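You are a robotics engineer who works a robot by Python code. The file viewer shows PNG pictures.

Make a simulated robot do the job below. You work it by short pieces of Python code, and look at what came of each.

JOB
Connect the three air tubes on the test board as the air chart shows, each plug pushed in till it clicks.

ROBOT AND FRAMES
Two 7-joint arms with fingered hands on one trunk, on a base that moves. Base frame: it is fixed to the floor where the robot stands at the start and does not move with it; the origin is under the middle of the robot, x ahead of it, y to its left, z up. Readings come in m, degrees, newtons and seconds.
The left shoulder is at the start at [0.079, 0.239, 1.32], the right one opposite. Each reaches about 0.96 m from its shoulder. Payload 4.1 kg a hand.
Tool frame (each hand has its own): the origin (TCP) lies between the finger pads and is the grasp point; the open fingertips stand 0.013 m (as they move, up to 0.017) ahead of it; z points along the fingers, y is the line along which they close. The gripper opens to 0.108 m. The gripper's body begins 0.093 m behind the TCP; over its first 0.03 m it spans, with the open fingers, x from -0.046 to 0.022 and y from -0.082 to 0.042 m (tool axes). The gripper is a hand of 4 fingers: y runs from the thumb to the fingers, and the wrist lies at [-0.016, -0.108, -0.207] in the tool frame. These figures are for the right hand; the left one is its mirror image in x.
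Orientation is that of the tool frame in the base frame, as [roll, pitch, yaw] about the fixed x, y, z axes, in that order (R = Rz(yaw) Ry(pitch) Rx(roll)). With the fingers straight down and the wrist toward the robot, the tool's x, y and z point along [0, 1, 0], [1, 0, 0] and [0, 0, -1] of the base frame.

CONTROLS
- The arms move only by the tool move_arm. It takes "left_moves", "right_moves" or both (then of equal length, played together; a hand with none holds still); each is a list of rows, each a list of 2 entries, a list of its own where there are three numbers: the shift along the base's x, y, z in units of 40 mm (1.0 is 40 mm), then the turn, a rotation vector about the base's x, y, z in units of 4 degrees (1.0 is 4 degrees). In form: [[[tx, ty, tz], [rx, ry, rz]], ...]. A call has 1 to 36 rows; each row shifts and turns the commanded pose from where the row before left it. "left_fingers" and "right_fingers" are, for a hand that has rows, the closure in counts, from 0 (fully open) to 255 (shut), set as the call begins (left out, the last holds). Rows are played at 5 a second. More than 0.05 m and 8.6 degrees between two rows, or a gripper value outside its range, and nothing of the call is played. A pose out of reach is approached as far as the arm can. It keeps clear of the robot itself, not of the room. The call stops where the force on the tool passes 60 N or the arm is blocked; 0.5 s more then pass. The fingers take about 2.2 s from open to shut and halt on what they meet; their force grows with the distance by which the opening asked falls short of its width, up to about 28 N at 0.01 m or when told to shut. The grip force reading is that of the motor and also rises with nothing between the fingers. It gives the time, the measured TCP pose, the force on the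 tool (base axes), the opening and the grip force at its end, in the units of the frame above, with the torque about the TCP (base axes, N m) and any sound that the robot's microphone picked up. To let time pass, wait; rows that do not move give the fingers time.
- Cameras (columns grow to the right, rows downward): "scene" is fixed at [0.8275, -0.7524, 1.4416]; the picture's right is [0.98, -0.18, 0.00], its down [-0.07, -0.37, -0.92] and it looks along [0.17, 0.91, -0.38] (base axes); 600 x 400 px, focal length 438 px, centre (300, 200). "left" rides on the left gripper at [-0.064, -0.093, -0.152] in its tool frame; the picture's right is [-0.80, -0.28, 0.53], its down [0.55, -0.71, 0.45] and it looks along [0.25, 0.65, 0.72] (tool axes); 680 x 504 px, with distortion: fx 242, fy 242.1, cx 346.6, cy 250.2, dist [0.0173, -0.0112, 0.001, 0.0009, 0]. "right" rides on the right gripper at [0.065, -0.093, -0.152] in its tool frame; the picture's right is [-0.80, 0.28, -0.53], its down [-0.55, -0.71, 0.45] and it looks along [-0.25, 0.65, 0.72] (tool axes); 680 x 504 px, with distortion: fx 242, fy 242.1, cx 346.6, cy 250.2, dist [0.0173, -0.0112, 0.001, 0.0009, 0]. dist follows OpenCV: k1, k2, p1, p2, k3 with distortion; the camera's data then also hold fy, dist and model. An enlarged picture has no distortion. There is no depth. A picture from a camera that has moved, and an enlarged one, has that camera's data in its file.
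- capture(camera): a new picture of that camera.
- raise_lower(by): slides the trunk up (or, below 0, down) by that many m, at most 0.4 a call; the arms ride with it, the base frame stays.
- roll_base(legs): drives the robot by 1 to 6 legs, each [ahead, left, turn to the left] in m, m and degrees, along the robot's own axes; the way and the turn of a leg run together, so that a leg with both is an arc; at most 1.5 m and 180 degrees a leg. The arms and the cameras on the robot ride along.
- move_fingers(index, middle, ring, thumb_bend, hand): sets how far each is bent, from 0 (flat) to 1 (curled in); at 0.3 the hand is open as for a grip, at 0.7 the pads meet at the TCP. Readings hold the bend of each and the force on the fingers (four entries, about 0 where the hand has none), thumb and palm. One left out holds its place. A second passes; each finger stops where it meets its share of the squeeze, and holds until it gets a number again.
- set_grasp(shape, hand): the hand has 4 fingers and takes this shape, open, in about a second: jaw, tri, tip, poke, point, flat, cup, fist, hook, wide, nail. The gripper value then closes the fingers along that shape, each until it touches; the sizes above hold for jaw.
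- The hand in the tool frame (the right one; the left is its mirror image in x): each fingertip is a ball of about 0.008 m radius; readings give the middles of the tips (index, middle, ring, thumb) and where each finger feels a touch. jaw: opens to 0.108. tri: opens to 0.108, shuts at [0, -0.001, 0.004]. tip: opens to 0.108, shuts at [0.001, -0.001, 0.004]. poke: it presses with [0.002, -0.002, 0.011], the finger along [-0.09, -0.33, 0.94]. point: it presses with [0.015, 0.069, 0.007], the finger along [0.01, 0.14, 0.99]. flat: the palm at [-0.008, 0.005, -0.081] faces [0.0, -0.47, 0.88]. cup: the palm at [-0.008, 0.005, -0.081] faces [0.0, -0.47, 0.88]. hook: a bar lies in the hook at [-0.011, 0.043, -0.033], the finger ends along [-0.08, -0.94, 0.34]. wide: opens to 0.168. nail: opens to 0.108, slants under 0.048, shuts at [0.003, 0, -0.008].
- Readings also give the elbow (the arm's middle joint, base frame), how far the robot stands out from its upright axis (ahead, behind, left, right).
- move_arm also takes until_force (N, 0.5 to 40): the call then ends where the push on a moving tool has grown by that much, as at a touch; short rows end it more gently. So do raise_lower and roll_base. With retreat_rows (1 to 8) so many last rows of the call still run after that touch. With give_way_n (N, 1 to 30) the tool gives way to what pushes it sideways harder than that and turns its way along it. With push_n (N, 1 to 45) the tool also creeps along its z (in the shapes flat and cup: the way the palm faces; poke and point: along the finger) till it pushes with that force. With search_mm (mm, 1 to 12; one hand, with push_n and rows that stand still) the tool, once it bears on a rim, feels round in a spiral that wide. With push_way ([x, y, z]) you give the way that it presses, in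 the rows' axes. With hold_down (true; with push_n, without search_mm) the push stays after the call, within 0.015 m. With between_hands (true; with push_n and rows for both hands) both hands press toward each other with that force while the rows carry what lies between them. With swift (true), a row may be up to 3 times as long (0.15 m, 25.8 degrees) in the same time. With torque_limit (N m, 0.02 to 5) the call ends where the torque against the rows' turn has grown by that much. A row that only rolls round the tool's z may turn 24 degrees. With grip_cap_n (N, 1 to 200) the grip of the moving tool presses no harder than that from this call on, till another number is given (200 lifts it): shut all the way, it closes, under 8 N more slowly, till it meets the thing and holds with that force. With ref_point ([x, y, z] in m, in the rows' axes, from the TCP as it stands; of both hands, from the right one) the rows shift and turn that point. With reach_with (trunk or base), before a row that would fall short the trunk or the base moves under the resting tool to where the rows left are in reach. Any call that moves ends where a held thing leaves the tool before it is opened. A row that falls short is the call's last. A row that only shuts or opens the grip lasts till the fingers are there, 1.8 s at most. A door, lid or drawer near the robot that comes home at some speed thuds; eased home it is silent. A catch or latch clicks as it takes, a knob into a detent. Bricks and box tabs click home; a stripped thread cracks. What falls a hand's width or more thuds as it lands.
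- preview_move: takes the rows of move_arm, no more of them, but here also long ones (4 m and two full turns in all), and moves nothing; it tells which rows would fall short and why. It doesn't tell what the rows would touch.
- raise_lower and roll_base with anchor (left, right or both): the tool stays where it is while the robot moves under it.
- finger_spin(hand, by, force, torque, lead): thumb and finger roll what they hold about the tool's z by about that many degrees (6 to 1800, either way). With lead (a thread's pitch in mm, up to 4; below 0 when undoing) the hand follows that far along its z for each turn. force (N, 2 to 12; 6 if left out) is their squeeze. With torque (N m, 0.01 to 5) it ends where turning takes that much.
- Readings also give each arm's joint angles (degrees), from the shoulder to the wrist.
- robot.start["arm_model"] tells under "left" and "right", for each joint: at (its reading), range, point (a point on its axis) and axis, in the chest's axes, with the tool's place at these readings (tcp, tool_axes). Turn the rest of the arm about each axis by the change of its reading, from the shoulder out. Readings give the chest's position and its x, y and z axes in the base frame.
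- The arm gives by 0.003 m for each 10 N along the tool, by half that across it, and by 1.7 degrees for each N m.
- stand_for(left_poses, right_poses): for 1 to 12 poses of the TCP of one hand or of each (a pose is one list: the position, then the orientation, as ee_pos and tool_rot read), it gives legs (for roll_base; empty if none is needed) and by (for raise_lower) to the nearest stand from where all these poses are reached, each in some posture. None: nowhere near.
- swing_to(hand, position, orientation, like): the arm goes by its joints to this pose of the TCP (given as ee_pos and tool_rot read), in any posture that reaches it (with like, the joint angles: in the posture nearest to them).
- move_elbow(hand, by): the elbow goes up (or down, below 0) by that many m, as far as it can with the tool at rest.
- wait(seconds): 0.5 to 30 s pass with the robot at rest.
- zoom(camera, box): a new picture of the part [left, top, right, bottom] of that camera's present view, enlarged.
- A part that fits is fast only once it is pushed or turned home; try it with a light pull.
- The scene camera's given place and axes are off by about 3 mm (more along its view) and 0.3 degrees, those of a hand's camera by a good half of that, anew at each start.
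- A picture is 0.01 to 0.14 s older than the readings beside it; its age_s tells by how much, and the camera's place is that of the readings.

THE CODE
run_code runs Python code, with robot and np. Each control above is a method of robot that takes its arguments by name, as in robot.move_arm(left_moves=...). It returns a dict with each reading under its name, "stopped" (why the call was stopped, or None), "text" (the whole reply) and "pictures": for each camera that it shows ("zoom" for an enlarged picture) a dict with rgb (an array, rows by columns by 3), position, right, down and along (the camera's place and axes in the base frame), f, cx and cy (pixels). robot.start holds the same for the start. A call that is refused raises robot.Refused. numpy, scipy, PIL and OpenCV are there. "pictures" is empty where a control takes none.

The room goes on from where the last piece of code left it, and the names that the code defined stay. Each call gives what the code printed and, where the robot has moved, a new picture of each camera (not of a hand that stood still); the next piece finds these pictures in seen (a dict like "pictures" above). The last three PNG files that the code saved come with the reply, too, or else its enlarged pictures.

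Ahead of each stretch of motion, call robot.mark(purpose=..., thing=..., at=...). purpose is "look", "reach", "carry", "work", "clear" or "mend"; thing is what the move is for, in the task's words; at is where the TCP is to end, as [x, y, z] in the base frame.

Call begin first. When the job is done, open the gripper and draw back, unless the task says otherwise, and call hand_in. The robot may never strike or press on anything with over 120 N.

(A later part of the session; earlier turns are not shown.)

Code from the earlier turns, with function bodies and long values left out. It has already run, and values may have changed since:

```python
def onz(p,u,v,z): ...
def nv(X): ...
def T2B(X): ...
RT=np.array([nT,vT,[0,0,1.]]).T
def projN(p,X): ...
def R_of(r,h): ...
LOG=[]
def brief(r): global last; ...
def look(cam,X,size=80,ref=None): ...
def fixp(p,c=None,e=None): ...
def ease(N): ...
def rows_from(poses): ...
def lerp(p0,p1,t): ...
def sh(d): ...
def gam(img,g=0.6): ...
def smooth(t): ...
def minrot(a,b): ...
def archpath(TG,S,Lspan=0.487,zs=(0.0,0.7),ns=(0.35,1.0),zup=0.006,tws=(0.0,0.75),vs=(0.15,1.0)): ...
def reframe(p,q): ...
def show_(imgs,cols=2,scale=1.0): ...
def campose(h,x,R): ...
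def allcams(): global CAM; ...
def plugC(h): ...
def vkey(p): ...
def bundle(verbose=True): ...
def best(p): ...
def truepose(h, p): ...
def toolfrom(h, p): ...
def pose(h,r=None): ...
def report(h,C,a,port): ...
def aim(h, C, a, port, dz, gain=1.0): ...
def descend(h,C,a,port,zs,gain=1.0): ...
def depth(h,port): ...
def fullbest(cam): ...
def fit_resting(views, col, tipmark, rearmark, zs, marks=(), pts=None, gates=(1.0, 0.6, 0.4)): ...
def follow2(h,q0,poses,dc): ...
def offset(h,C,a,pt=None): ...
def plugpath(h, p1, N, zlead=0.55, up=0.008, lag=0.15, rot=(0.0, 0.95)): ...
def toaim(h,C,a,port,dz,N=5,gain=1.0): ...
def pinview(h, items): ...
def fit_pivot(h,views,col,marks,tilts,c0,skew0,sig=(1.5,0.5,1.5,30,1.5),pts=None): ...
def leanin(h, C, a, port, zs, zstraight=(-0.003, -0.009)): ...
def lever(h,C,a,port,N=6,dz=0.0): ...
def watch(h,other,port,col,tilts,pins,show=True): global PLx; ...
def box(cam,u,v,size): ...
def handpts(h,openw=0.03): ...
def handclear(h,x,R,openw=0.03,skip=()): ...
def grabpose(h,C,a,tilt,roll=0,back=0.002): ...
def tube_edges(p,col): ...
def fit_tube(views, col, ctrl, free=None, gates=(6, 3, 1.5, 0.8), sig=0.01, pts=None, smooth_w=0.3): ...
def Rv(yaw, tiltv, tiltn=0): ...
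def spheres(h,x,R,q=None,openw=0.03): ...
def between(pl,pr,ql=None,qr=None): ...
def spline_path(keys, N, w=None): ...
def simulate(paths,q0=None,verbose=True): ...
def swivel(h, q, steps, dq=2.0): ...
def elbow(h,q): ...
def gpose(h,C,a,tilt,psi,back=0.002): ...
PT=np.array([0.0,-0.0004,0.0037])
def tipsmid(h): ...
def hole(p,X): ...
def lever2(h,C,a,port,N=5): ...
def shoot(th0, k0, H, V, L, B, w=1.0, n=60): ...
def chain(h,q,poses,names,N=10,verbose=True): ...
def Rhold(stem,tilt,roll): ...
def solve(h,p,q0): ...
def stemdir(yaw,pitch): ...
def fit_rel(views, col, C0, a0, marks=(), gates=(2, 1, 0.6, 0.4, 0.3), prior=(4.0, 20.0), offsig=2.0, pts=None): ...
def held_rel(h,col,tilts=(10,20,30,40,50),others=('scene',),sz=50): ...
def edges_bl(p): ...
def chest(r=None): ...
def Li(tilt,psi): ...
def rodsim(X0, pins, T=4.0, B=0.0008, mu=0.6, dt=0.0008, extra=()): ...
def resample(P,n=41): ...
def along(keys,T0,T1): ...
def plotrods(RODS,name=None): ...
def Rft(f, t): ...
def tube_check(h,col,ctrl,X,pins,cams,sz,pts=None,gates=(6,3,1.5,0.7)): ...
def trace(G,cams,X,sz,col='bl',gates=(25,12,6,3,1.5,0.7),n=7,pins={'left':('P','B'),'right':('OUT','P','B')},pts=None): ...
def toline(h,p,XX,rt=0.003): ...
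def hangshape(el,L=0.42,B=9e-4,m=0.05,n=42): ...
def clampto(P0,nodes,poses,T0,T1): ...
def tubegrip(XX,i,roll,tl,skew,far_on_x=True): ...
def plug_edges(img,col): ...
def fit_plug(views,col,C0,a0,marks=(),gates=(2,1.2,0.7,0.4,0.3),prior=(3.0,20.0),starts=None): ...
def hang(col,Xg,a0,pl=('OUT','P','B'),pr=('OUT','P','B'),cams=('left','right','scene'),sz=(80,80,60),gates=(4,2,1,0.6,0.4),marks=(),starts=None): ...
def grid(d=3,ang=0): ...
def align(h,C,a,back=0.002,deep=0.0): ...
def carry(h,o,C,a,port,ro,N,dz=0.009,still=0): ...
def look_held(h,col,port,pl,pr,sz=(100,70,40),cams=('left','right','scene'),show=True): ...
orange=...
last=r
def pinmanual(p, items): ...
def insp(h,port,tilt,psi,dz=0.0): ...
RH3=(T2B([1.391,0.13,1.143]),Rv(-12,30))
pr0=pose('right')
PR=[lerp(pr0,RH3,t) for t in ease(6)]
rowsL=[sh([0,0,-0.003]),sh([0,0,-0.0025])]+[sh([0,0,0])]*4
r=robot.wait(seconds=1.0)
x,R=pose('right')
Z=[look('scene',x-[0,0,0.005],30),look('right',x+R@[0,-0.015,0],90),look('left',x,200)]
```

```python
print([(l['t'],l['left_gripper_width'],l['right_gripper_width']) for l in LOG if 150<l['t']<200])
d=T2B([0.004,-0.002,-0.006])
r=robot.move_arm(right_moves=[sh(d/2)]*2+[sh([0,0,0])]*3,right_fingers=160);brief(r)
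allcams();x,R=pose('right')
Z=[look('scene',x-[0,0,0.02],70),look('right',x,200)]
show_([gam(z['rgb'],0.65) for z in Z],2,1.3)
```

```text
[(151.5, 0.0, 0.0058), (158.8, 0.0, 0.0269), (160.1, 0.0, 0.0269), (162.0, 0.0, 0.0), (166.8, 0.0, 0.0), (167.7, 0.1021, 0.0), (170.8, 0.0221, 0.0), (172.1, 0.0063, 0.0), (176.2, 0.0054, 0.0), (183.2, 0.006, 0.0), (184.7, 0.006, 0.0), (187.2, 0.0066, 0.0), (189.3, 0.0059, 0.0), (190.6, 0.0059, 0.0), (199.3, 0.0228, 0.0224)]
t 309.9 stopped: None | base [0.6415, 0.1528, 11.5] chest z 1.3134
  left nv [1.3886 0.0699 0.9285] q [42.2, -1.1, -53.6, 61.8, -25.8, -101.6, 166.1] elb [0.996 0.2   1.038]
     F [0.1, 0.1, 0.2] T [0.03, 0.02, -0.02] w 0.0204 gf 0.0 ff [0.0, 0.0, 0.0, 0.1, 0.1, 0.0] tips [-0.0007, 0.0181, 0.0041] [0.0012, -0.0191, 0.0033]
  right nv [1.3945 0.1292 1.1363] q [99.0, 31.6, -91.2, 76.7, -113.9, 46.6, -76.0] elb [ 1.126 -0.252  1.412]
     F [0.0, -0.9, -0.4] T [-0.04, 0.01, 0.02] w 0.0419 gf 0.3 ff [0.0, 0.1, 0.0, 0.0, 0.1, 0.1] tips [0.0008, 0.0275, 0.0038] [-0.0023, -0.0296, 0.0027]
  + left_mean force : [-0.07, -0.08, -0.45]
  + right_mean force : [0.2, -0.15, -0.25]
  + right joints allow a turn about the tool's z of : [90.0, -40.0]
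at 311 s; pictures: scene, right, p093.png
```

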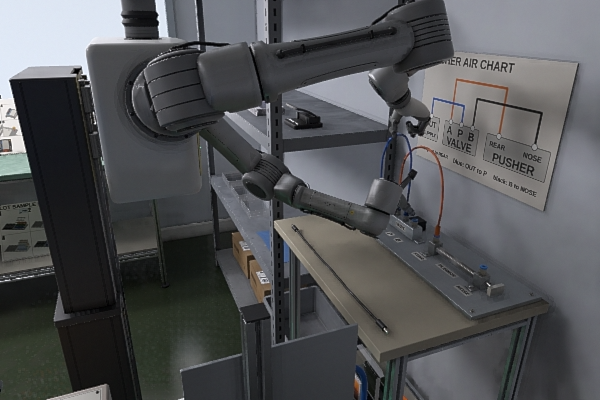

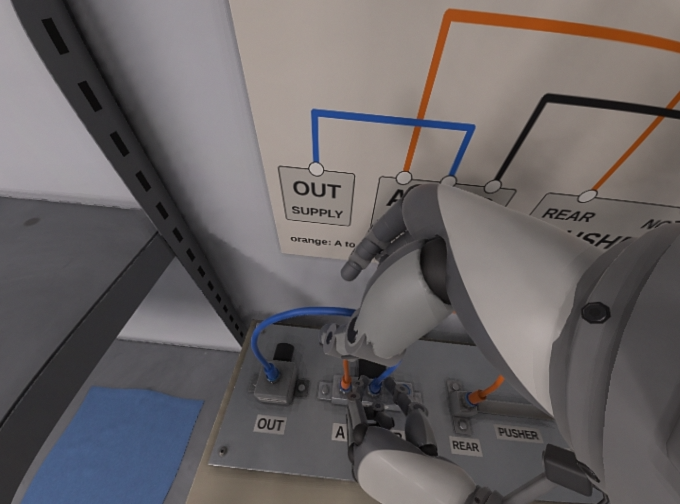

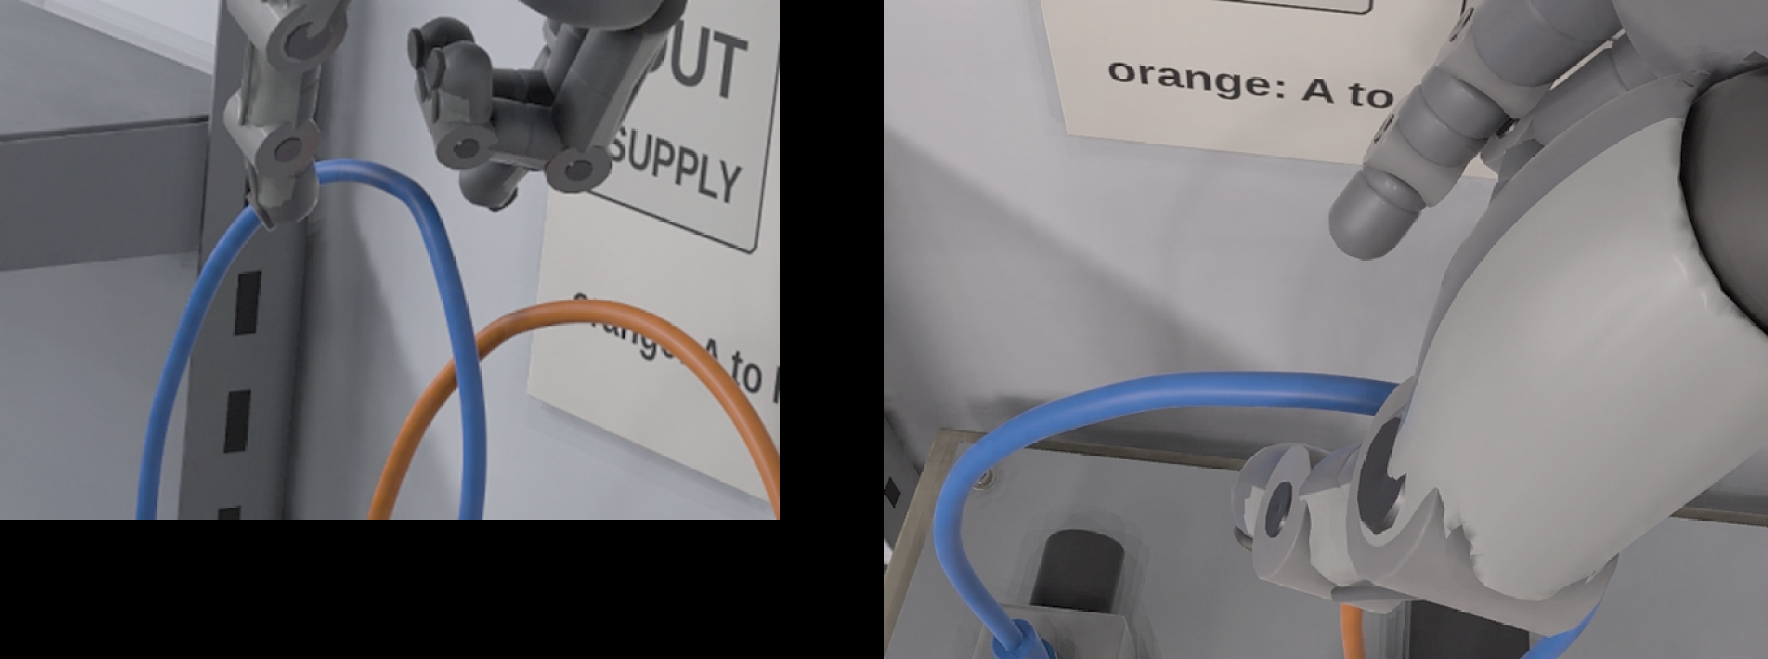

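```python
pl0=pose('left');pr0=pose('right')
LW=(T2B([1.315,0.19,0.975]),Li(38,10))
ob=pl0[1][:,2].copy();ob[2]*=0.7;ob/=np.linalg.norm(ob)
b1=(pl0[0]-ob*0.045,pl0[1])
N=24
PL=spline_path([pl0,b1,(T2B([1.322,0.12,0.968]),lerp(pl0,LW,0.55)[1]),LW],13,w=[0.06,0.06,0.07]);PL+= [PL[-1]]*(N-13)
RP=Rv(0,3);XP=T2B([1.096,-0.03,0.852]);hov=(XP+[0,0,0.04]-RP@PT,RP)
keys=[pr0,(T2B([1.388,0.11,1.176]),lerp(pr0,hov,0.08)[1]),(T2B([1.29,0.02,1.17]),lerp(pr0,hov,0.45)[1]),(T2B([1.13,-0.035,1.05]),lerp(pr0,hov,0.9)[1]),hov]
PR=spline_path(keys,N,w=[0.09,0.14,0.2,0.17])
qs=simulate({'left':PL,'right':PR})
print(np.abs(np.array(rows_from(PR))).max(0),np.round([nv(p[0]) for p in PR],3)[::2])
print('left to orange',min(toline('left',p,orange,0.004) for p in PL[2:]))
pv=robot.preview_move(left_moves=rows_from(PL),right_moves=rows_from(PR));print(pv['text'][:300])
print(np.round(qs['right'][::3]))
```

```text
left end q [  27.   23.  -52.  105.  -26. -101.  149.] arm (0.025, 'rpost') hand (0.015, 'ports', 12) max dq 7.5
right end q [  85.   31. -110.  126. -149.   80.  -49.] arm (0.153, 'wall') hand (0.034, 'table', 12) max dq 6.5
between ((0.044, 53, 12), 10)
[[0.7216 0.6928 0.6293]
 [0.6402 0.0614 0.278 ]] [[ 1.395  0.129  1.136]
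 [ 1.394  0.127  1.152]
 [ 1.391  0.118  1.171]
 [ 1.381  0.1    1.176]
 [ 1.34   0.058  1.174]
 [ 1.287  0.018  1.17 ]
 [ 1.228 -0.009  1.146]
 [ 1.168 -0.029  1.1  ]
 [ 1.13  -0.035  1.051]
 [ 1.114 -0.033  1.005]
 [ 1.102 -0.031  0.96 ]
 [ 1.097 -0.03   0.922]
 [ 1.096 -0.03   0.896]]
left to orange 0.009
every row is in reach
left fingertips at the last pose, as now bent (base frame): [[1.254, 0.461, 0.972], [1.205, 0.438, 0.998], [1.187, 0.435, 0.989], [1.253, 0.424, 0.971]]
right fingertips at the last pose, as now bent (base frame): [[1.108, 0.19, 0.893], [1.079, 0.172, 0.947], [1.079, 0.153, 0.9
[[  99.   32.  -91.   77. -114.   47.  -76.]
 [ 101.   33.  -90.   77. -110.   48.  -79.]
 [ 102.   37.  -91.   81. -108.   50.  -82.]
 [ 105.   47.  -93.   98. -110.   55.  -80.]
 [ 107.   52.  -96.  116. -115.   61.  -74.]
 [ 104.   48. -100.  130. -126.   70.  -61.]
 [  97.   40. -103.  132. -135.   77.  -53.]
 [  90.   33. -107.  129. -143.   80.  -50.]
 [  85.   31. -110.  126. -149.   80.  -49.]]
at 311 s; pictures: scene
```

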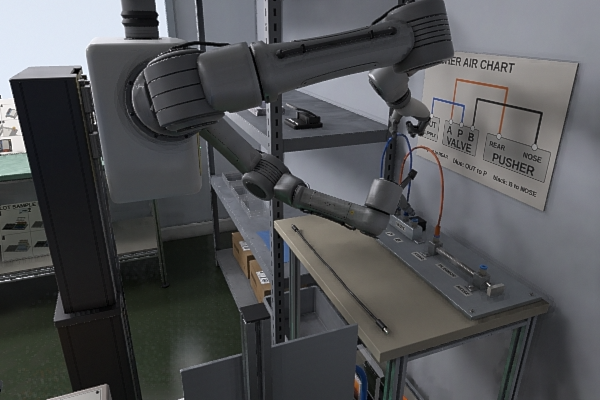

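```python
LW=(T2B([1.318,0.16,0.972]),Li(38,10))
PL=spline_path([pl0,b1,(T2B([1.325,0.11,0.966]),lerp(pl0,LW,0.55)[1]),LW],12,w=[0.06,0.05,0.06]);PL+= [PL[-1]]*(N-12)
keys=[pr0,(T2B([1.388,0.105,1.18]),lerp(pr0,hov,0.08)[1]),(T2B([1.29,-0.01,1.18]),lerp(pr0,hov,0.45)[1]),(T2B([1.13,-0.06,1.05]),lerp(pr0,hov,0.9)[1]),hov]
PR=spline_path(keys,N,w=[0.09,0.15,0.2,0.17])
qs=simulate({'left':PL,'right':PR})
print([between(PL[i],PR[i],qs['left'][i],qs['right'][i])[0] for i in range(0,N+1,2)],np.round(qs['right'][:,4].min()))
pv=robot.preview_move(left_moves=rows_from(PL),right_moves=rows_from(PR));print(pv['text'][:30])
if 'every row is in reach' in pv['text'] and min(between(PL[i],PR[i],qs['left'][i],qs['right'][i])[0] for i in range(N+1))>0.035:
    robot.mark(purpose='reach',thing='black tube: its middle',at=[float(v) for v in hov[0]])
    r=robot.move_arm(left_moves=rows_from(PL),right_moves=rows_from(PR));brief(r)
```

```text
left end q [  29.   20.  -54.  102.  -27. -102.  150.] arm (0.033, 'rpost') hand (0.015, 'ports', 12) max dq 7.5
right end q [  83.   32. -108.  126. -149.   81.  -51.] arm (0.153, 'wall') hand (0.034, 'table', 12) max dq 6.5
between ((0.057, 62, 52), 24)
Traceback (most recent call last):
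  File "code209", line 6, in <module>
    print([between(PL[i],PR[i],qs['left'][i],qs['right'][i])[0] for i in range(0,N+1,2)],np.round(qs['right'][:,4].min()))
                                                                                                  ~~~~~~~~~~~^^^^^
TypeError: list indices must be integers or slices, not tuple
at 311 s; pictures: none, as the robot has not moved
```

```python
print(np.round(np.array(qs['right'])[:,4].min()))
pv=robot.preview_move(left_moves=rows_from(PL),right_moves=rows_from(PR));print(pv['text'][:30])
if 'every row is in reach' in pv['text']:
    robot.mark(purpose='reach',thing='black tube: its middle',at=[float(v) for v in hov[0]])
    r=robot.move_arm(left_moves=rows_from(PL),right_moves=rows_from(PR));brief(r)
    allcams()
    Z=[look('scene',XP+[0,0,0.015],50),look('right',XP,140),look('scene',T2B([1.386,0.1,1.0]),170)]
    show_([gam(z['rgb'],0.75) for z in Z],3,0.95)
```

```text
-149.0
every row is in reach
left fin
t 316.3 stopped: None | base [0.6416, 0.1528, 11.5] chest z 1.3135
  left nv [1.3159 0.1618 0.9705] q [25.1, 15.1, -48.3, 100.1, -32.4, -98.4, 144.4] elb [0.918 0.331 0.982]
     F [0.2, 0.8, -1.0] T [0.01, 0.03, -0.01] w 0.0204 gf 0.2 ff [0.1, 0.0, 0.0, 0.0, 0.1, 0.1] tips [-0.0007, 0.0181, 0.0041] [0.0012, -0.0191, 0.0033]
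  right nv [ 1.0965 -0.03    0.8963] q [82.3, 32.2, -107.1, 125.6, -150.0, 81.2, -51.9] elb [ 1.124 -0.293  1.294]
     F [1.0, 0.1, -0.6] T [0.0, 0.02, 0.0] w 0.0417 gf 0.1 ff [0.1, 0.1, 0.0, 0.0, 0.0, 0.0] tips [0.0008, 0.0275, 0.0038] [-0.0023, -0.0296, 0.0027]
  + left joints allow a turn about the tool's z of : [240.0, -70.0]
  + right joints allow a turn about the tool's z of : [30.0, -170.0]
at 316 s; pictures: scene, right, left, p094.png
```

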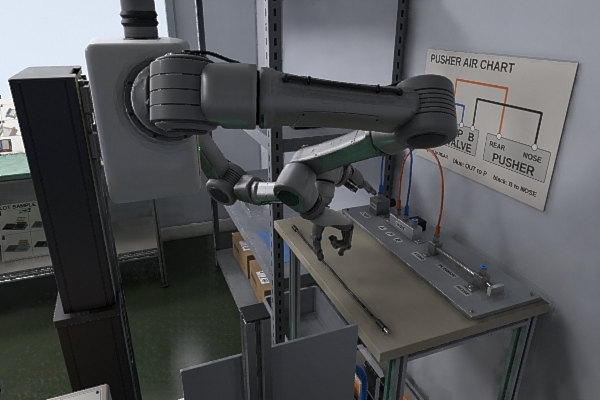

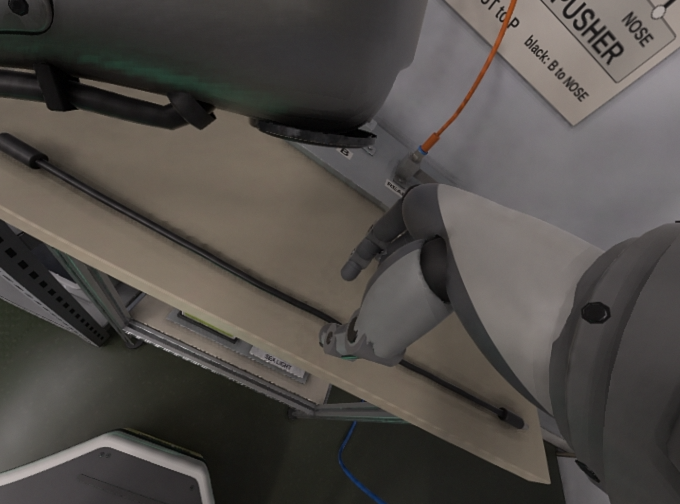

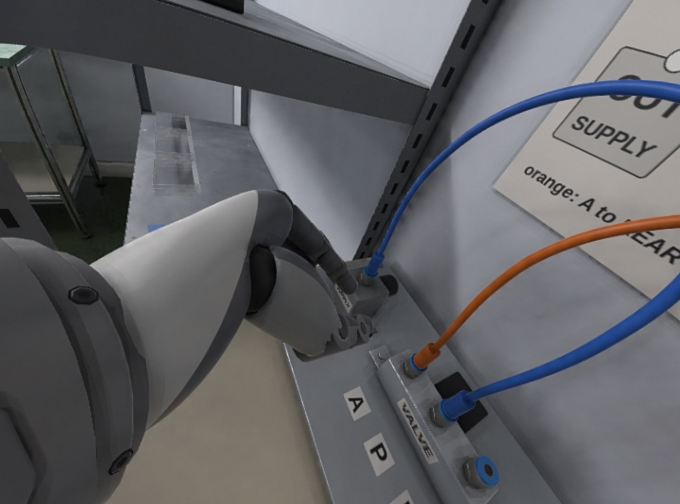

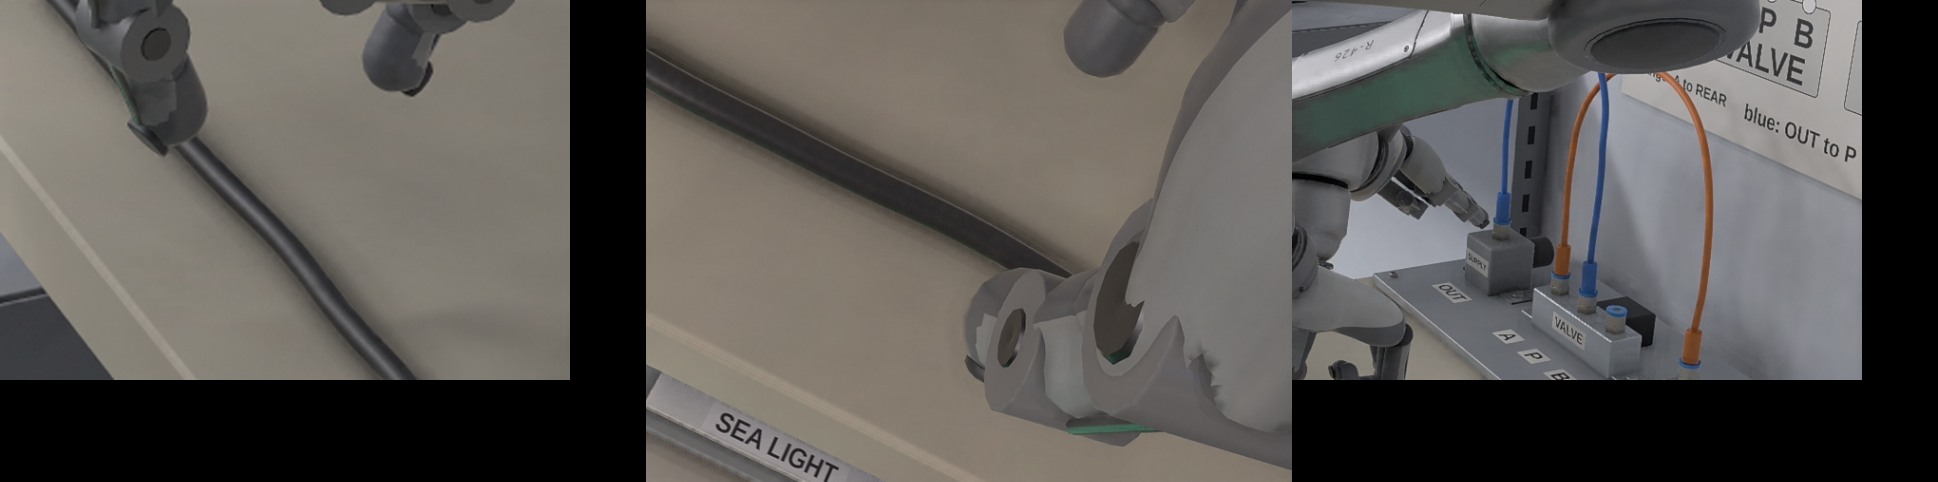

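```python
s=0.95
for u,v in ((700,95),(800,145),(900,190),(1000,242)): print(nv(onz(fixp(Z[1]),(u-646)/s,v/s,0.852)))
x,R=pose('right');zs=fixp(Z[0])
print('tips model',[np.round(projN(zs,(x+R@np.array(t))[None])[0]*s) for t in (last['right_fingertips'][0],last['right_fingertips'][3])])
print('scene tube',[np.round(nv(onz(zs,u/s,v/s,0.852)),4) for u,v in ((240,197),(285,243),(325,297),(380,358))])
```

```text
[1.0948 0.0277 0.852 ]
[1.0956 0.0073 0.852 ]
[ 1.0973 -0.0136  0.852 ]
[ 1.0978 -0.0362  0.852 ]
tips model [array([394.,  55.]), array([166., 106.])]
scene tube [array([ 1.0961, -0.0102,  0.852 ]), array([ 1.0971, -0.0318,  0.852 ]), array([ 1.0956, -0.0553,  0.852 ]), array([ 1.0959, -0.0815,  0.852 ])]
at 316 s; pictures: none, as the robot has not moved
```

```python
x,R=pose('right')
robot.mark(purpose='reach',thing='black tube: its middle',at=[float(v) for v in T2B([1.0975,-0.03,0.862])])
r=robot.move_arm(right_moves=[sh(T2B([0.001,0,-0.008])),sh([0,0,-0.011]),sh([0,0,-0.008]),sh([0,0,-0.003])],right_fingers=200)
r=robot.move_arm(right_moves=[sh([0,0,-0.0015])]*6,until_force=2.0);brief(r)
allcams()
Z=[look('scene',XP+[0,0,0.008],36),look('right',XP,110)]
show_([gam(z['rgb'],0.7) for z in Z],2,1.3)
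```

```text
t 319.0 stopped: stopped in row 5 (right hand): the force on the tool changed by as much as was asked; the commanded pose now lies on the row's line, as far along as the tool got | base [0.6416, 0.1528, 11.5] chest z 1.3135
  left nv [1.316  0.1617 0.9705] q [25.1, 15.1, -48.3, 100.1, -32.4, -98.4, 144.4] elb [0.918 0.331 0.982]
     F [-0.7, 0.3, 0.5] T [-0.02, 0.0, 0.03] w 0.0204 gf 0.0 ff [0.0, 0.0, 0.0, 0.0, 0.0, 0.0] tips [-0.0007, 0.0181, 0.0041] [0.0012, -0.0191, 0.0033]
  right nv [ 1.0979 -0.0309  0.8646] q [78.9, 30.6, -108.9, 122.0, -153.7, 79.9, -51.7] elb [ 1.122 -0.289  1.268]
     F [-0.2, -0.3, 0.4] T [0.0, -0.02, 0.0] w 0.0232 gf 0.0 ff [0.0, 0.1, 0.1, 0.0, 0.1, 0.0] tips [-0.0001, 0.0186, 0.0047] [-0.0008, -0.0194, 0.0028]
  + right joints allow a turn about the tool's z of : [20.0, -20.0]
  + stopped in row 5 (right hand) : the force on the tool changed by as much as was asked; the commanded pose now lies on the row's line, as far along as the tool got
at 319 s; pictures: scene, right, p095.png
```

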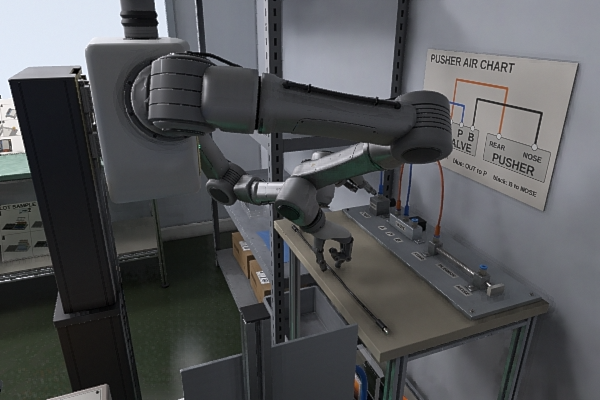

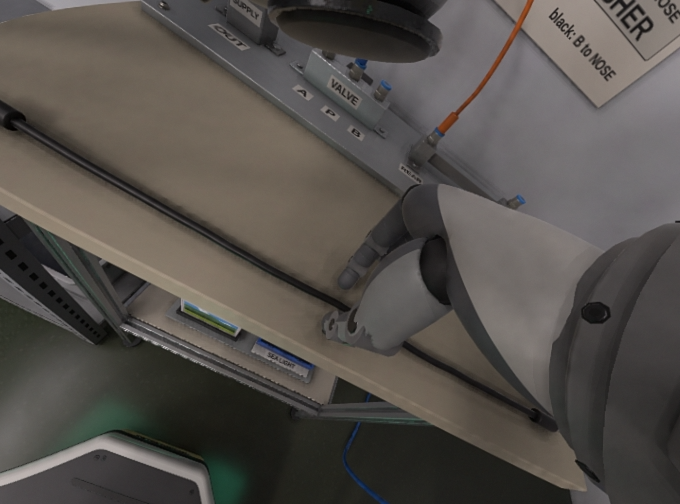

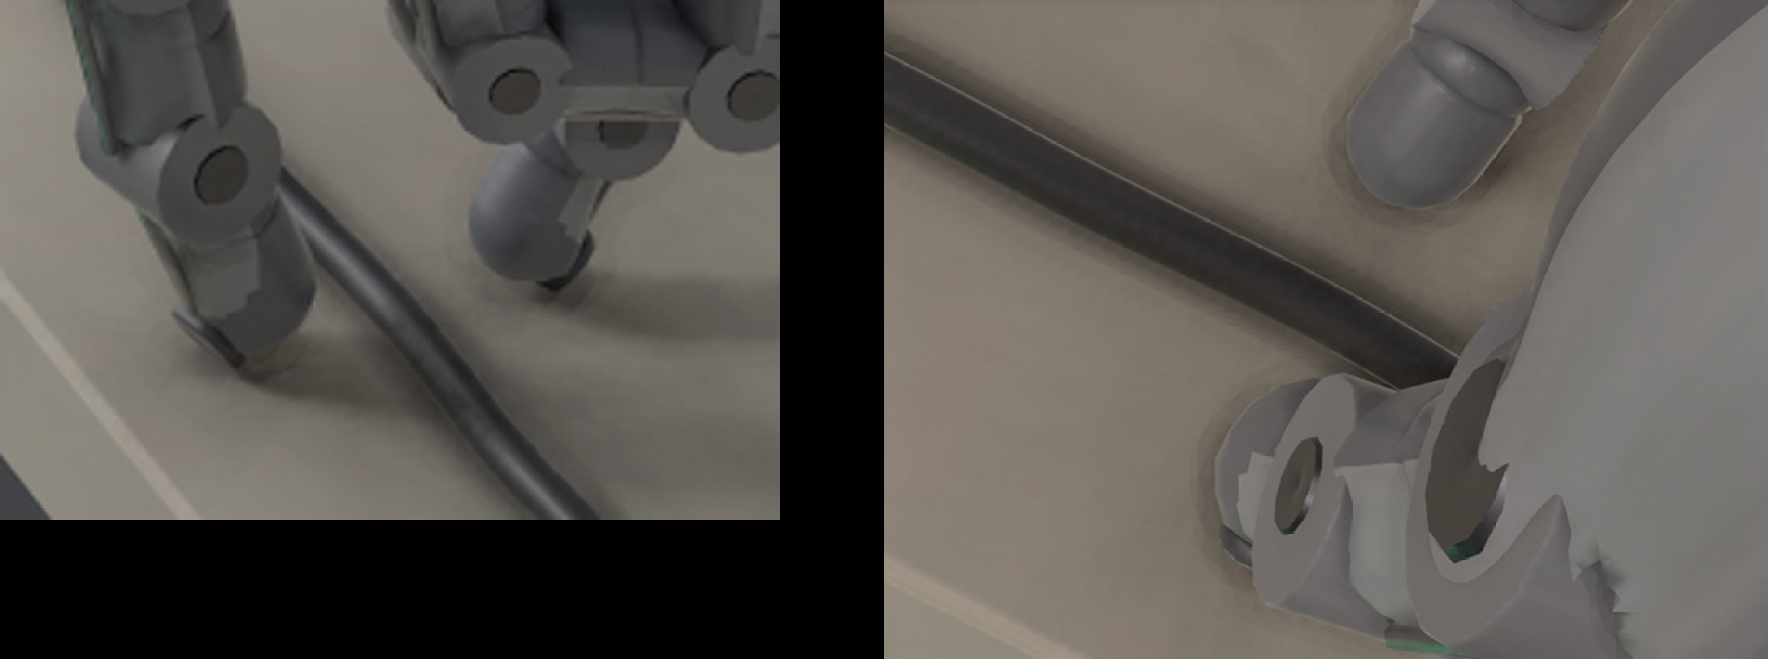

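```python
robot.mark(purpose='reach',thing='black tube: pinch its middle',at=[float(v) for v in pose('right')[0]])
r=robot.move_arm(right_moves=[sh([0,0,0])]*6,right_fingers=255,grip_cap_n=10,push_n=2.5,push_way=[0,0,-1]);brief(r)
allcams()
Z=[look('scene',XP+[0,0,0.008],36),look('right',XP,110)]
show_([gam(z['rgb'],0.7) for z in Z],2,1.3)
```

```text
t 321.5 stopped: None | base [0.6416, 0.1528, 11.5] chest z 1.3135
  left nv [1.3158 0.1616 0.9707] q [25.1, 15.1, -48.3, 100.1, -32.4, -98.4, 144.4] elb [0.918 0.331 0.982]
     F [-0.2, -0.4, -0.7] T [0.01, -0.02, 0.0] w 0.0204 gf 0.0 ff [0.1, 0.0, 0.0, 0.0, 0.0, 0.0] tips [-0.0007, 0.0181, 0.0041] [0.0012, -0.0191, 0.0033]
  right nv [ 1.0976 -0.0314  0.8654] q [79.2, 30.6, -108.9, 122.1, -153.1, 80.0, -52.0] elb [ 1.124 -0.289  1.269]
     F [-0.3, -1.7, 3.1] T [0.01, 0.02, -0.03] w 0.0 gf 9.9 ff [0.0, 0.0, 0.0, 0.0, 0.0, 0.0] tips [0.0041, 0.0038, 0.0045] [0.0022, -0.0036, 0.0038]
  + left_mean force : [0.09, -0.18, 0.12]
  + right_mean force : [0.13, -0.84, 3.3]
  + right joints allow a turn about the tool's z of : [20.0, -160.0]
at 321 s; pictures: scene, right, p096.png
```

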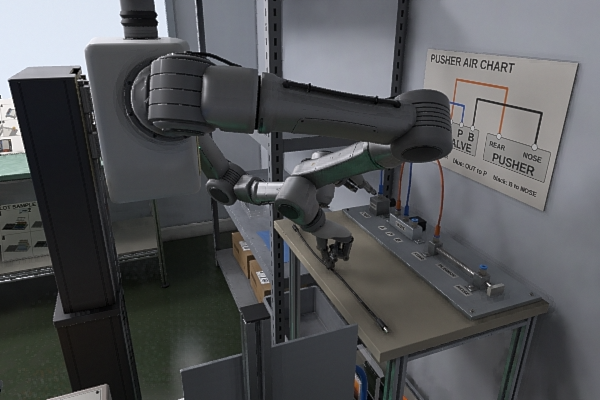

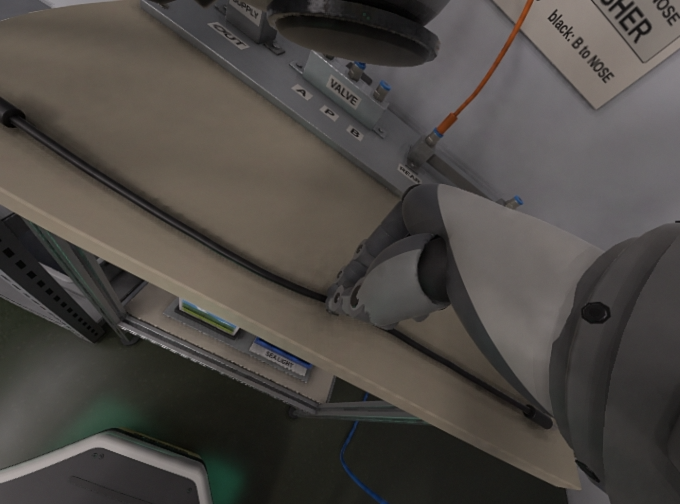

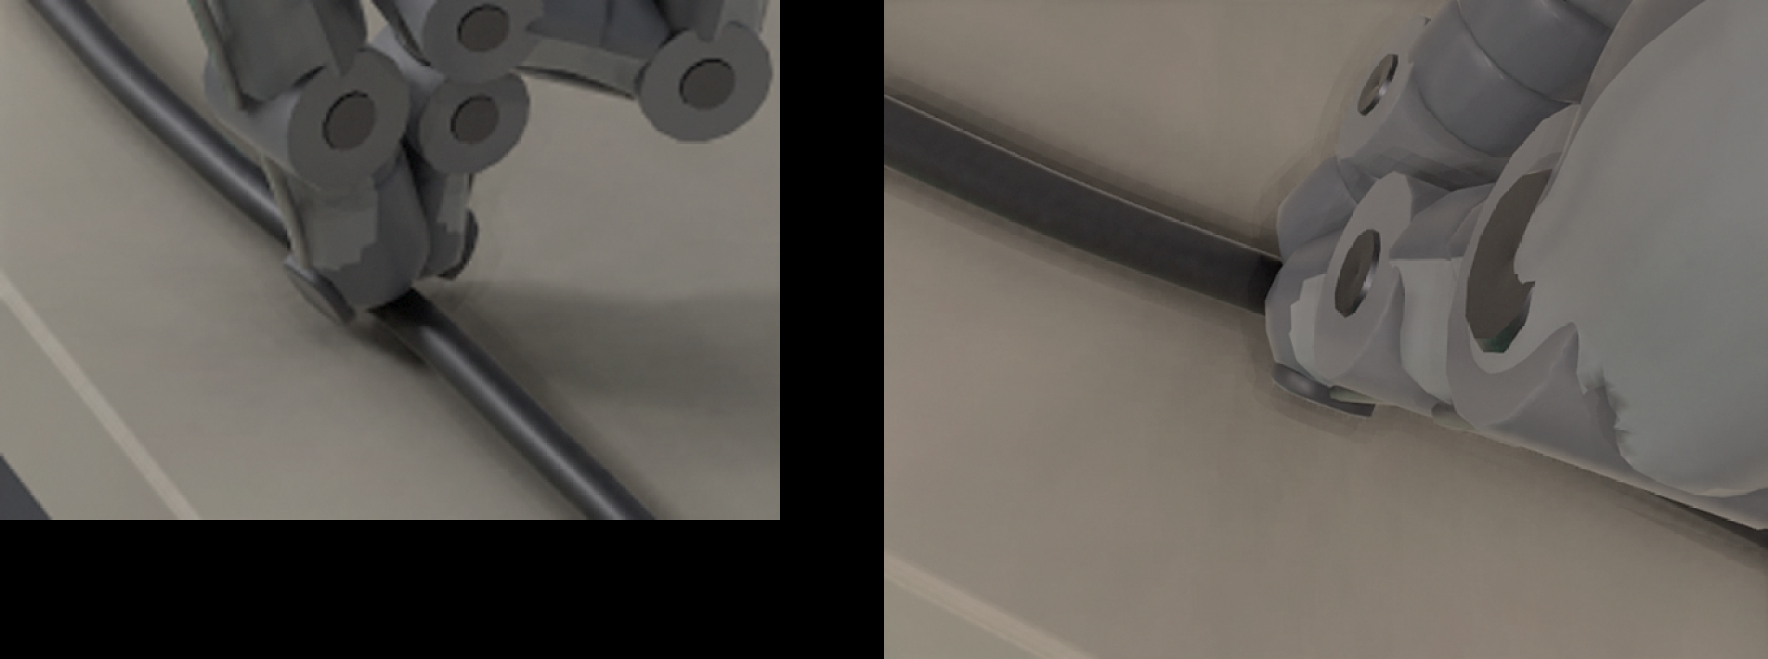

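```python
x,R=pose('right')
robot.mark(purpose='carry',thing='black tube: lift it by its middle',at=[float(v) for v in x+[0,0,0.034]])
r=robot.move_arm(right_moves=[sh([0,0,0.005]),sh([0,0,0.008]),sh([0,0,0.011]),sh([0,0,0.01])]);brief(r)
allcams();x,R=pose('right')
Z=[look('scene',x-[0,0,0.008],36),look('right',x,110)]
show_([gam(z['rgb'],0.7) for z in Z],2,1.3)
```

```text
t 322.8 stopped: None | base [0.6415, 0.1528, 11.5] chest z 1.3135
  left nv [1.3159 0.1618 0.9706] q [25.1, 15.1, -48.3, 100.1, -32.4, -98.4, 144.4] elb [0.918 0.331 0.982]
     F [-0.1, 0.6, -0.7] T [-0.03, 0.02, -0.01] w 0.0204 gf 0.1 ff [0.0, 0.0, 0.0, 0.0, 0.0, 0.0] tips [-0.0007, 0.0181, 0.0041] [0.0012, -0.0191, 0.0033]
  right nv [ 1.0976 -0.0304  0.8971] q [82.4, 32.2, -106.9, 125.3, -149.4, 81.1, -52.5] elb [ 1.124 -0.292  1.296]
     F [0.5, 0.7, -0.1] T [0.02, 0.02, -0.01] w 0.0 gf 9.9 ff [0.0, 0.0, 0.0, 0.0, 0.0, 0.0] tips [0.0022, 0.0041, 0.0044] [0.0016, -0.0049, 0.0037]
  + right joints allow a turn about the tool's z of : [30.0, -170.0]
at 324 s; pictures: scene, right, p097.png
```

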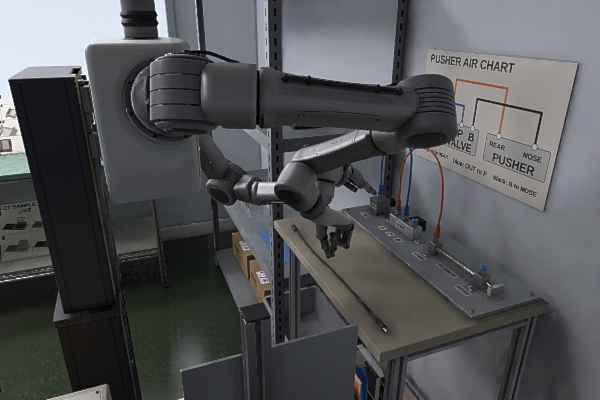

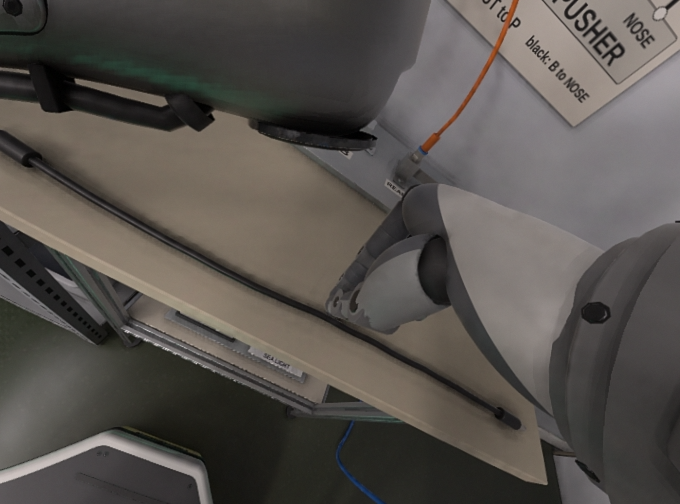

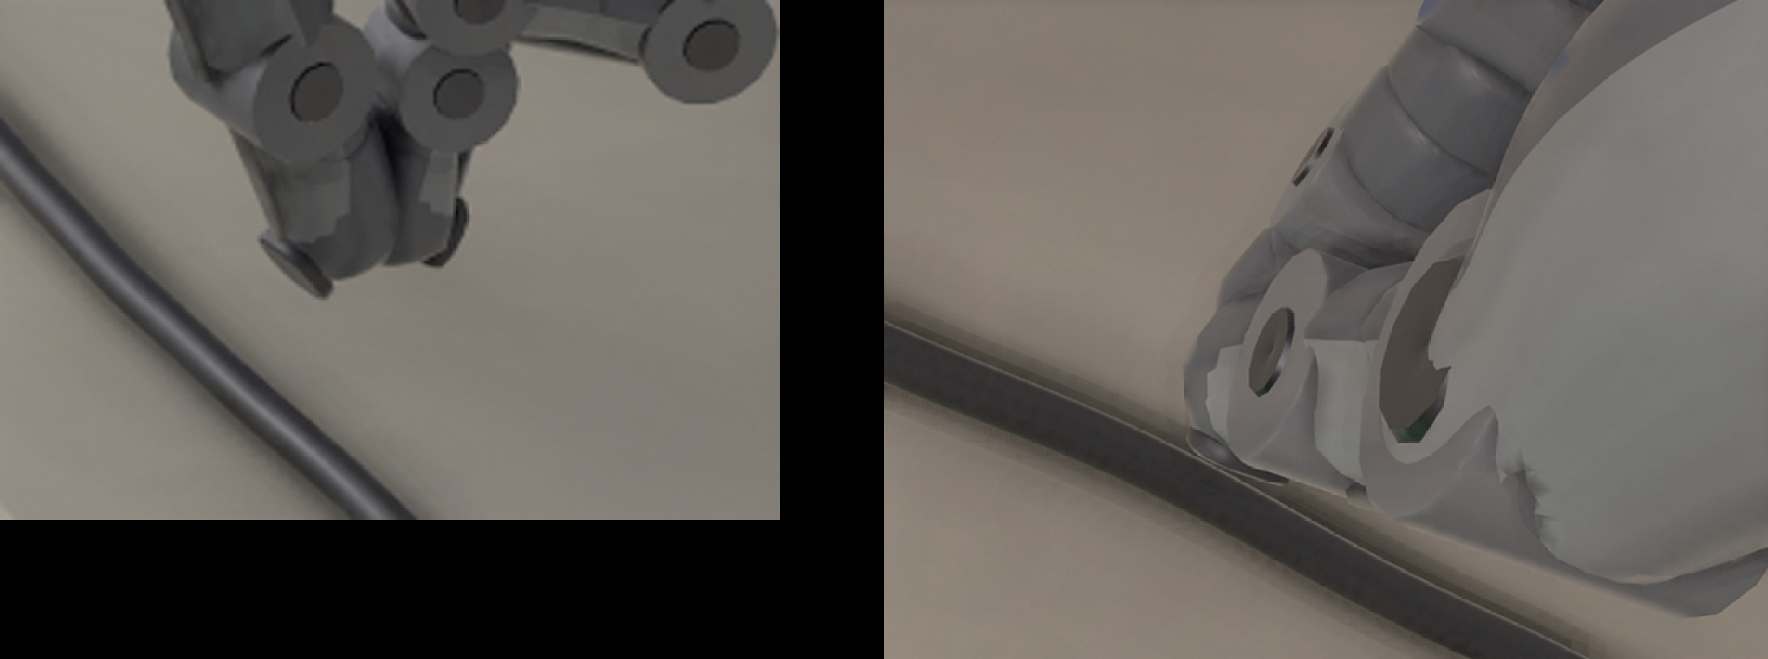

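```python
for l in LOG:
    if 70<l['t']<146 or 198<l['t']<252:
        o=[l['t']]
        for h in ('left','right'):
            R=RT.T@R_of(l,h);o+=[h[0],np.round(nv(np.array(l[h+'_ee_pos'])),3),'f',np.round(R[:,2],2),'y',np.round(R[:,1],2),l[h+'_gripper_width']]
        print(*o)
```

```text
71.2 l [1.317 0.198 0.864] f [-0.06  0.57 -0.82] y [0.99 0.11 0.  ] 0.0197 r [ 1.326 -0.273  0.917] f [-0.12 -0.56 -0.82] y [ 0.98 -0.21 -0.  ] 0.0238
72.5 l [1.314 0.199 0.865] f [-0.06  0.57 -0.82] y [0.99 0.12 0.  ] 0.0201 r [ 1.326 -0.273  0.918] f [-0.12 -0.56 -0.82] y [ 0.98 -0.21 -0.  ] 0.0238
73.8 l [1.315 0.199 0.863] f [ 0.    0.58 -0.82] y [0.99 0.11 0.08] 0.0203 r [ 1.326 -0.273  0.918] f [-0.12 -0.56 -0.82] y [ 0.98 -0.21 -0.  ] 0.0238
76.0 l [1.314 0.2   0.864] f [ 0.01  0.58 -0.82] y [0.99 0.11 0.09] 0.0098 r [ 1.326 -0.273  0.918] f [-0.12 -0.56 -0.82] y [ 0.98 -0.21 -0.  ] 0.0238
77.0 l [1.314 0.198 0.876] f [ 0.01  0.58 -0.82] y [0.99 0.11 0.09] 0.0095 r [ 1.326 -0.273  0.918] f [-0.12 -0.56 -0.82] y [ 0.98 -0.21 -0.  ] 0.0238
78.7 l [1.314 0.198 0.876] f [ 0.01  0.58 -0.82] y [0.99 0.11 0.09] 0.0059 r [ 1.326 -0.273  0.918] f [-0.12 -0.56 -0.82] y [ 0.98 -0.21 -0.  ] 0.0238
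81.4 l [1.314 0.198 0.876] f [ 0.01  0.58 -0.82] y [0.99 0.11 0.09] 0.006 r [ 1.325 -0.294  0.879] f [-0.08 -0.61 -0.79] y [ 0.98 -0.2   0.05] 0.0202
83.3 l [1.314 0.198 0.876] f [ 0.01  0.58 -0.82] y [0.99 0.11 0.09] 0.0064 r [ 1.315 -0.292  0.868] f [-0.07 -0.61 -0.79] y [ 0.98 -0.19  0.06] 0.0215
84.8 l [1.314 0.198 0.876] f [ 0.01  0.58 -0.82] y [0.99 0.11 0.09] 0.0064 r [ 1.317 -0.292  0.868] f [-0.07 -0.61 -0.79] y [ 0.98 -0.19  0.06] 0.0207
86.7 l [1.313 0.2   0.876] f [ 0.    0.58 -0.82] y [0.99 0.12 0.09] 0.0064 r [ 1.312 -0.291  0.865] f [-0.07 -0.61 -0.79] y [ 0.98 -0.19  0.06] 0.0211
88.4 l [1.314 0.2   0.876] f [ 0.01  0.58 -0.82] y [0.99 0.11 0.09] 0.0064 r [ 1.312 -0.292  0.865] f [-0.1  -0.61 -0.79] y [ 0.98 -0.19  0.03] 0.01
89.7 l [1.314 0.2   0.876] f [ 0.01  0.58 -0.82] y [0.99 0.11 0.09] 0.0064 r [ 1.31  -0.294  0.876] f [-0.1  -0.61 -0.79] y [ 0.98 -0.19  0.03] 0.0091
91.4 l [1.314 0.2   0.876] f [ 0.01  0.58 -0.82] y [0.99 0.11 0.09] 0.0064 r [ 1.31  -0.294  0.876] f [-0.1  -0.61 -0.79] y [ 0.98 -0.19  0.03] 0.0071
95.5 l [1.32  0.184 0.945] f [ 0.59 -0.02 -0.81] y [0.75 0.4  0.53] 0.0063 r [ 1.318 -0.254  0.943] f [ 0.43 -0.03 -0.9 ] y [ 0.85 -0.33  0.42] 0.0069
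100.9 l [1.386 0.113 0.951] f [ 0.87 -0.41 -0.27] y [ 0.4   0.91 -0.08] 0.0048 r [ 1.385 -0.07   0.948] f [ 0.62  0.49 -0.62] y [ 0.59 -0.81 -0.04] 0.0073
102.1 l [1.387 0.113 0.947] f [ 0.88 -0.42 -0.24] y [ 0.41  0.91 -0.08] 0.0 r [ 1.385 -0.07   0.949] f [ 0.62  0.49 -0.62] y [ 0.59 -0.81 -0.04] 0.0034
104.8 l [1.387 0.112 0.947] f [ 0.88 -0.42 -0.24] y [ 0.41  0.91 -0.08] 0.0 r [ 1.385 -0.07   0.949] f [ 0.62  0.49 -0.62] y [ 0.59 -0.81 -0.04] 0.0
107.5 l [1.386 0.112 0.947] f [ 0.88 -0.42 -0.24] y [ 0.41  0.91 -0.08] 0.0 r [ 1.384 -0.07   0.948] f [ 0.62  0.49 -0.62] y [ 0.59 -0.81 -0.04] 0.0
108.4 l [1.386 0.113 0.947] f [ 0.88 -0.42 -0.24] y [ 0.41  0.91 -0.08] 0.0 r [ 1.385 -0.07   0.948] f [ 0.62  0.49 -0.62] y [ 0.59 -0.81 -0.04] 0.1025
113.3 l [1.386 0.113 0.947] f [ 0.88 -0.42 -0.24] y [ 0.41  0.91 -0.08] 0.0 r [ 1.457 -0.119  0.896] f [ 0.18 -0.53 -0.83] y [ 0.95  0.32 -0.  ] 0.0207
115.2 l [1.386 0.113 0.947] f [ 0.88 -0.42 -0.24] y [ 0.41  0.91 -0.08] 0.0 r [ 1.457 -0.119  0.874] f [ 0.18 -0.51 -0.84] y [ 0.94  0.34 -0.  ] 0.0207
116.2 l [1.385 0.113 0.948] f [ 0.88 -0.42 -0.24] y [ 0.41  0.91 -0.08] 0.0 r [ 1.457 -0.12   0.873] f [ 0.18 -0.51 -0.84] y [ 0.94  0.34 -0.  ] 0.0213
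118.3 l [1.385 0.113 0.948] f [ 0.88 -0.42 -0.24] y [ 0.41  0.91 -0.08] 0.0 r [ 1.458 -0.12   0.872] f [ 0.18 -0.51 -0.84] y [ 0.94  0.33 -0.  ] 0.0063
120.2 l [1.385 0.113 0.948] f [ 0.88 -0.42 -0.24] y [ 0.41  0.91 -0.08] 0.0 r [ 1.456 -0.112  0.902] f [ 0.18 -0.51 -0.84] y [ 0.94  0.33 -0.  ] 0.0081
125.3 l [1.387 0.112 0.948] f [ 0.88 -0.42 -0.25] y [ 0.41  0.91 -0.08] 0.0 r [ 1.386 -0.075  0.959] f [ 0.17  0.65 -0.74] y [ 0.97 -0.26 -0.  ] 0.0081
133.8 l [1.387 0.112 0.948] f [ 0.88 -0.42 -0.25] y [ 0.41  0.91 -0.08] 0.0 r [ 1.385 -0.072  0.947] f [ 0.24  0.76 -0.61] y [ 0.96 -0.26  0.05] 0.0074
135.7 l [1.387 0.112 0.948] f [ 0.88 -0.42 -0.25] y [ 0.41  0.91 -0.08] 0.0 r [ 1.385 -0.072  0.946] f [ 0.24  0.76 -0.61] y [ 0.96 -0.26  0.05] 0.0083
138.6 l [1.387 0.112 0.948] f [ 0.88 -0.42 -0.25] y [ 0.41  0.91 -0.08] 0.0 r [ 1.387 -0.068  0.94 ] f [ 0.24  0.76 -0.61] y [ 0.96 -0.26  0.05] 0.0072
140.5 l [1.378 0.113 0.947] f [ 0.66 -0.71 -0.25] y [ 0.72  0.69 -0.08] 0.0 r [ 1.387 -0.066  0.94 ] f [ 0.24  0.76 -0.61] y [ 0.96 -0.26  0.05] 0.0074
143.0 l [1.378 0.113 0.947] f [ 0.66 -0.71 -0.25] y [ 0.71  0.7  -0.08] 0.0 r [ 1.384 -0.07   0.938] f [ 0.27  0.75 -0.6 ] y [ 0.96 -0.25  0.11] 0.0059
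145.5 l [1.377 0.113 0.948] f [ 0.66 -0.71 -0.24] y [ 0.72  0.69 -0.08] 0.0 r [ 1.383 -0.073  0.931] f [ 0.27  0.76 -0.6 ] y [ 0.96 -0.25  0.12] 0.0058
199.3 l [1.209 0.209 1.004] f [ 0.72 -0.28 -0.64] y [0.37 0.93 0.  ] 0.0228 r [ 1.178 -0.24   0.885] f [ 0.   -0.68 -0.73] y [ 1.    0.01 -0.  ] 0.0224
201.1 l [1.209 0.209 1.004] f [ 0.72 -0.28 -0.64] y [0.37 0.93 0.  ] 0.0228 r [ 1.179 -0.239  0.862] f [ 0.   -0.68 -0.73] y [ 1.    0.01 -0.  ] 0.0224
203.2 l [1.209 0.209 1.004] f [ 0.72 -0.28 -0.64] y [0.37 0.93 0.  ] 0.0228 r [ 1.181 -0.241  0.863] f [ 0.01 -0.68 -0.73] y [ 1.    0.01 -0.  ] 0.0049
205.7 l [1.209 0.209 1.005] f [ 0.72 -0.28 -0.64] y [0.37 0.93 0.  ] 0.0228 r [ 1.18  -0.359  0.859] f [ 0.   -0.68 -0.73] y [ 1.    0.01 -0.  ] 0.0064
207.8 l [1.209 0.209 1.005] f [ 0.72 -0.28 -0.64] y [0.37 0.93 0.  ] 0.0228 r [ 1.18  -0.359  0.854] f [ 0.   -0.68 -0.73] y [ 1.    0.01 -0.  ] 0.0201
209.8 l [1.209 0.209 1.005] f [ 0.72 -0.28 -0.64] y [0.37 0.93 0.  ] 0.0228 r [ 1.179 -0.357  0.854] f [ 0.   -0.68 -0.73] y [ 1.    0.01 -0.  ] 0.0057
217.6 l [1.21  0.211 1.004] f [ 0.71 -0.28 -0.64] y [0.37 0.93 0.  ] 0.0228 r [1.32  0.015 1.376] f [ 0.66 -0.52 -0.53] y [0.75 0.44 0.5 ] 0.0078
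225.7 l [1.21  0.211 1.004] f [ 0.71 -0.28 -0.64] y [0.37 0.93 0.  ] 0.0228 r [1.321 0.015 1.376] f [ 0.66 -0.52 -0.53] y [0.75 0.44 0.5 ] 0.0001
231.2 l [1.336 0.105 0.89 ] f [ 0.66 -0.12 -0.74] y [0.18 0.98 0.  ] 0.0228 r [ 1.269 -0.111  1.099] f [-0.08  0.4  -0.91] y [0.98 0.21 0.  ] 0.0253
233.9 l [1.336 0.108 0.89 ] f [ 0.66 -0.12 -0.74] y [0.18 0.98 0.  ] 0.0 r [ 1.269 -0.111  1.099] f [-0.08  0.4  -0.91] y [0.98 0.21 0.  ] 0.0253
238.8 l [1.2   0.195 1.114] f [ 0.78 -0.44 -0.44] y [0.49 0.87 0.  ] 0.0 r [ 1.269 -0.11   1.099] f [-0.08  0.4  -0.91] y [0.98 0.21 0.  ] 0.0253
242.0 l [1.19  0.145 1.09 ] f [ 0.5  -0.77 -0.4 ] y [0.84 0.54 0.  ] 0.0 r [ 1.286 -0.005  1.101] f [-0.16  0.53 -0.83] y [ 0.96  0.28 -0.01] 0.0253
250.3 l [1.192 0.147 1.091] f [ 0.49 -0.77 -0.4 ] y [ 0.84  0.54 -0.  ] 0.0 r [1.341 0.108 1.071] f [ 0.15  0.74 -0.65] y [-0.55 -0.48 -0.68] 0.0253
251.2 l [1.192 0.147 1.091] f [ 0.49 -0.77 -0.4 ] y [ 0.84  0.54 -0.  ] 0.0 r [1.338 0.111 1.07 ] f [ 0.15  0.74 -0.65] y [-0.55 -0.48 -0.68] 0.0253
at 324 s; pictures: none, as the robot has not moved
```

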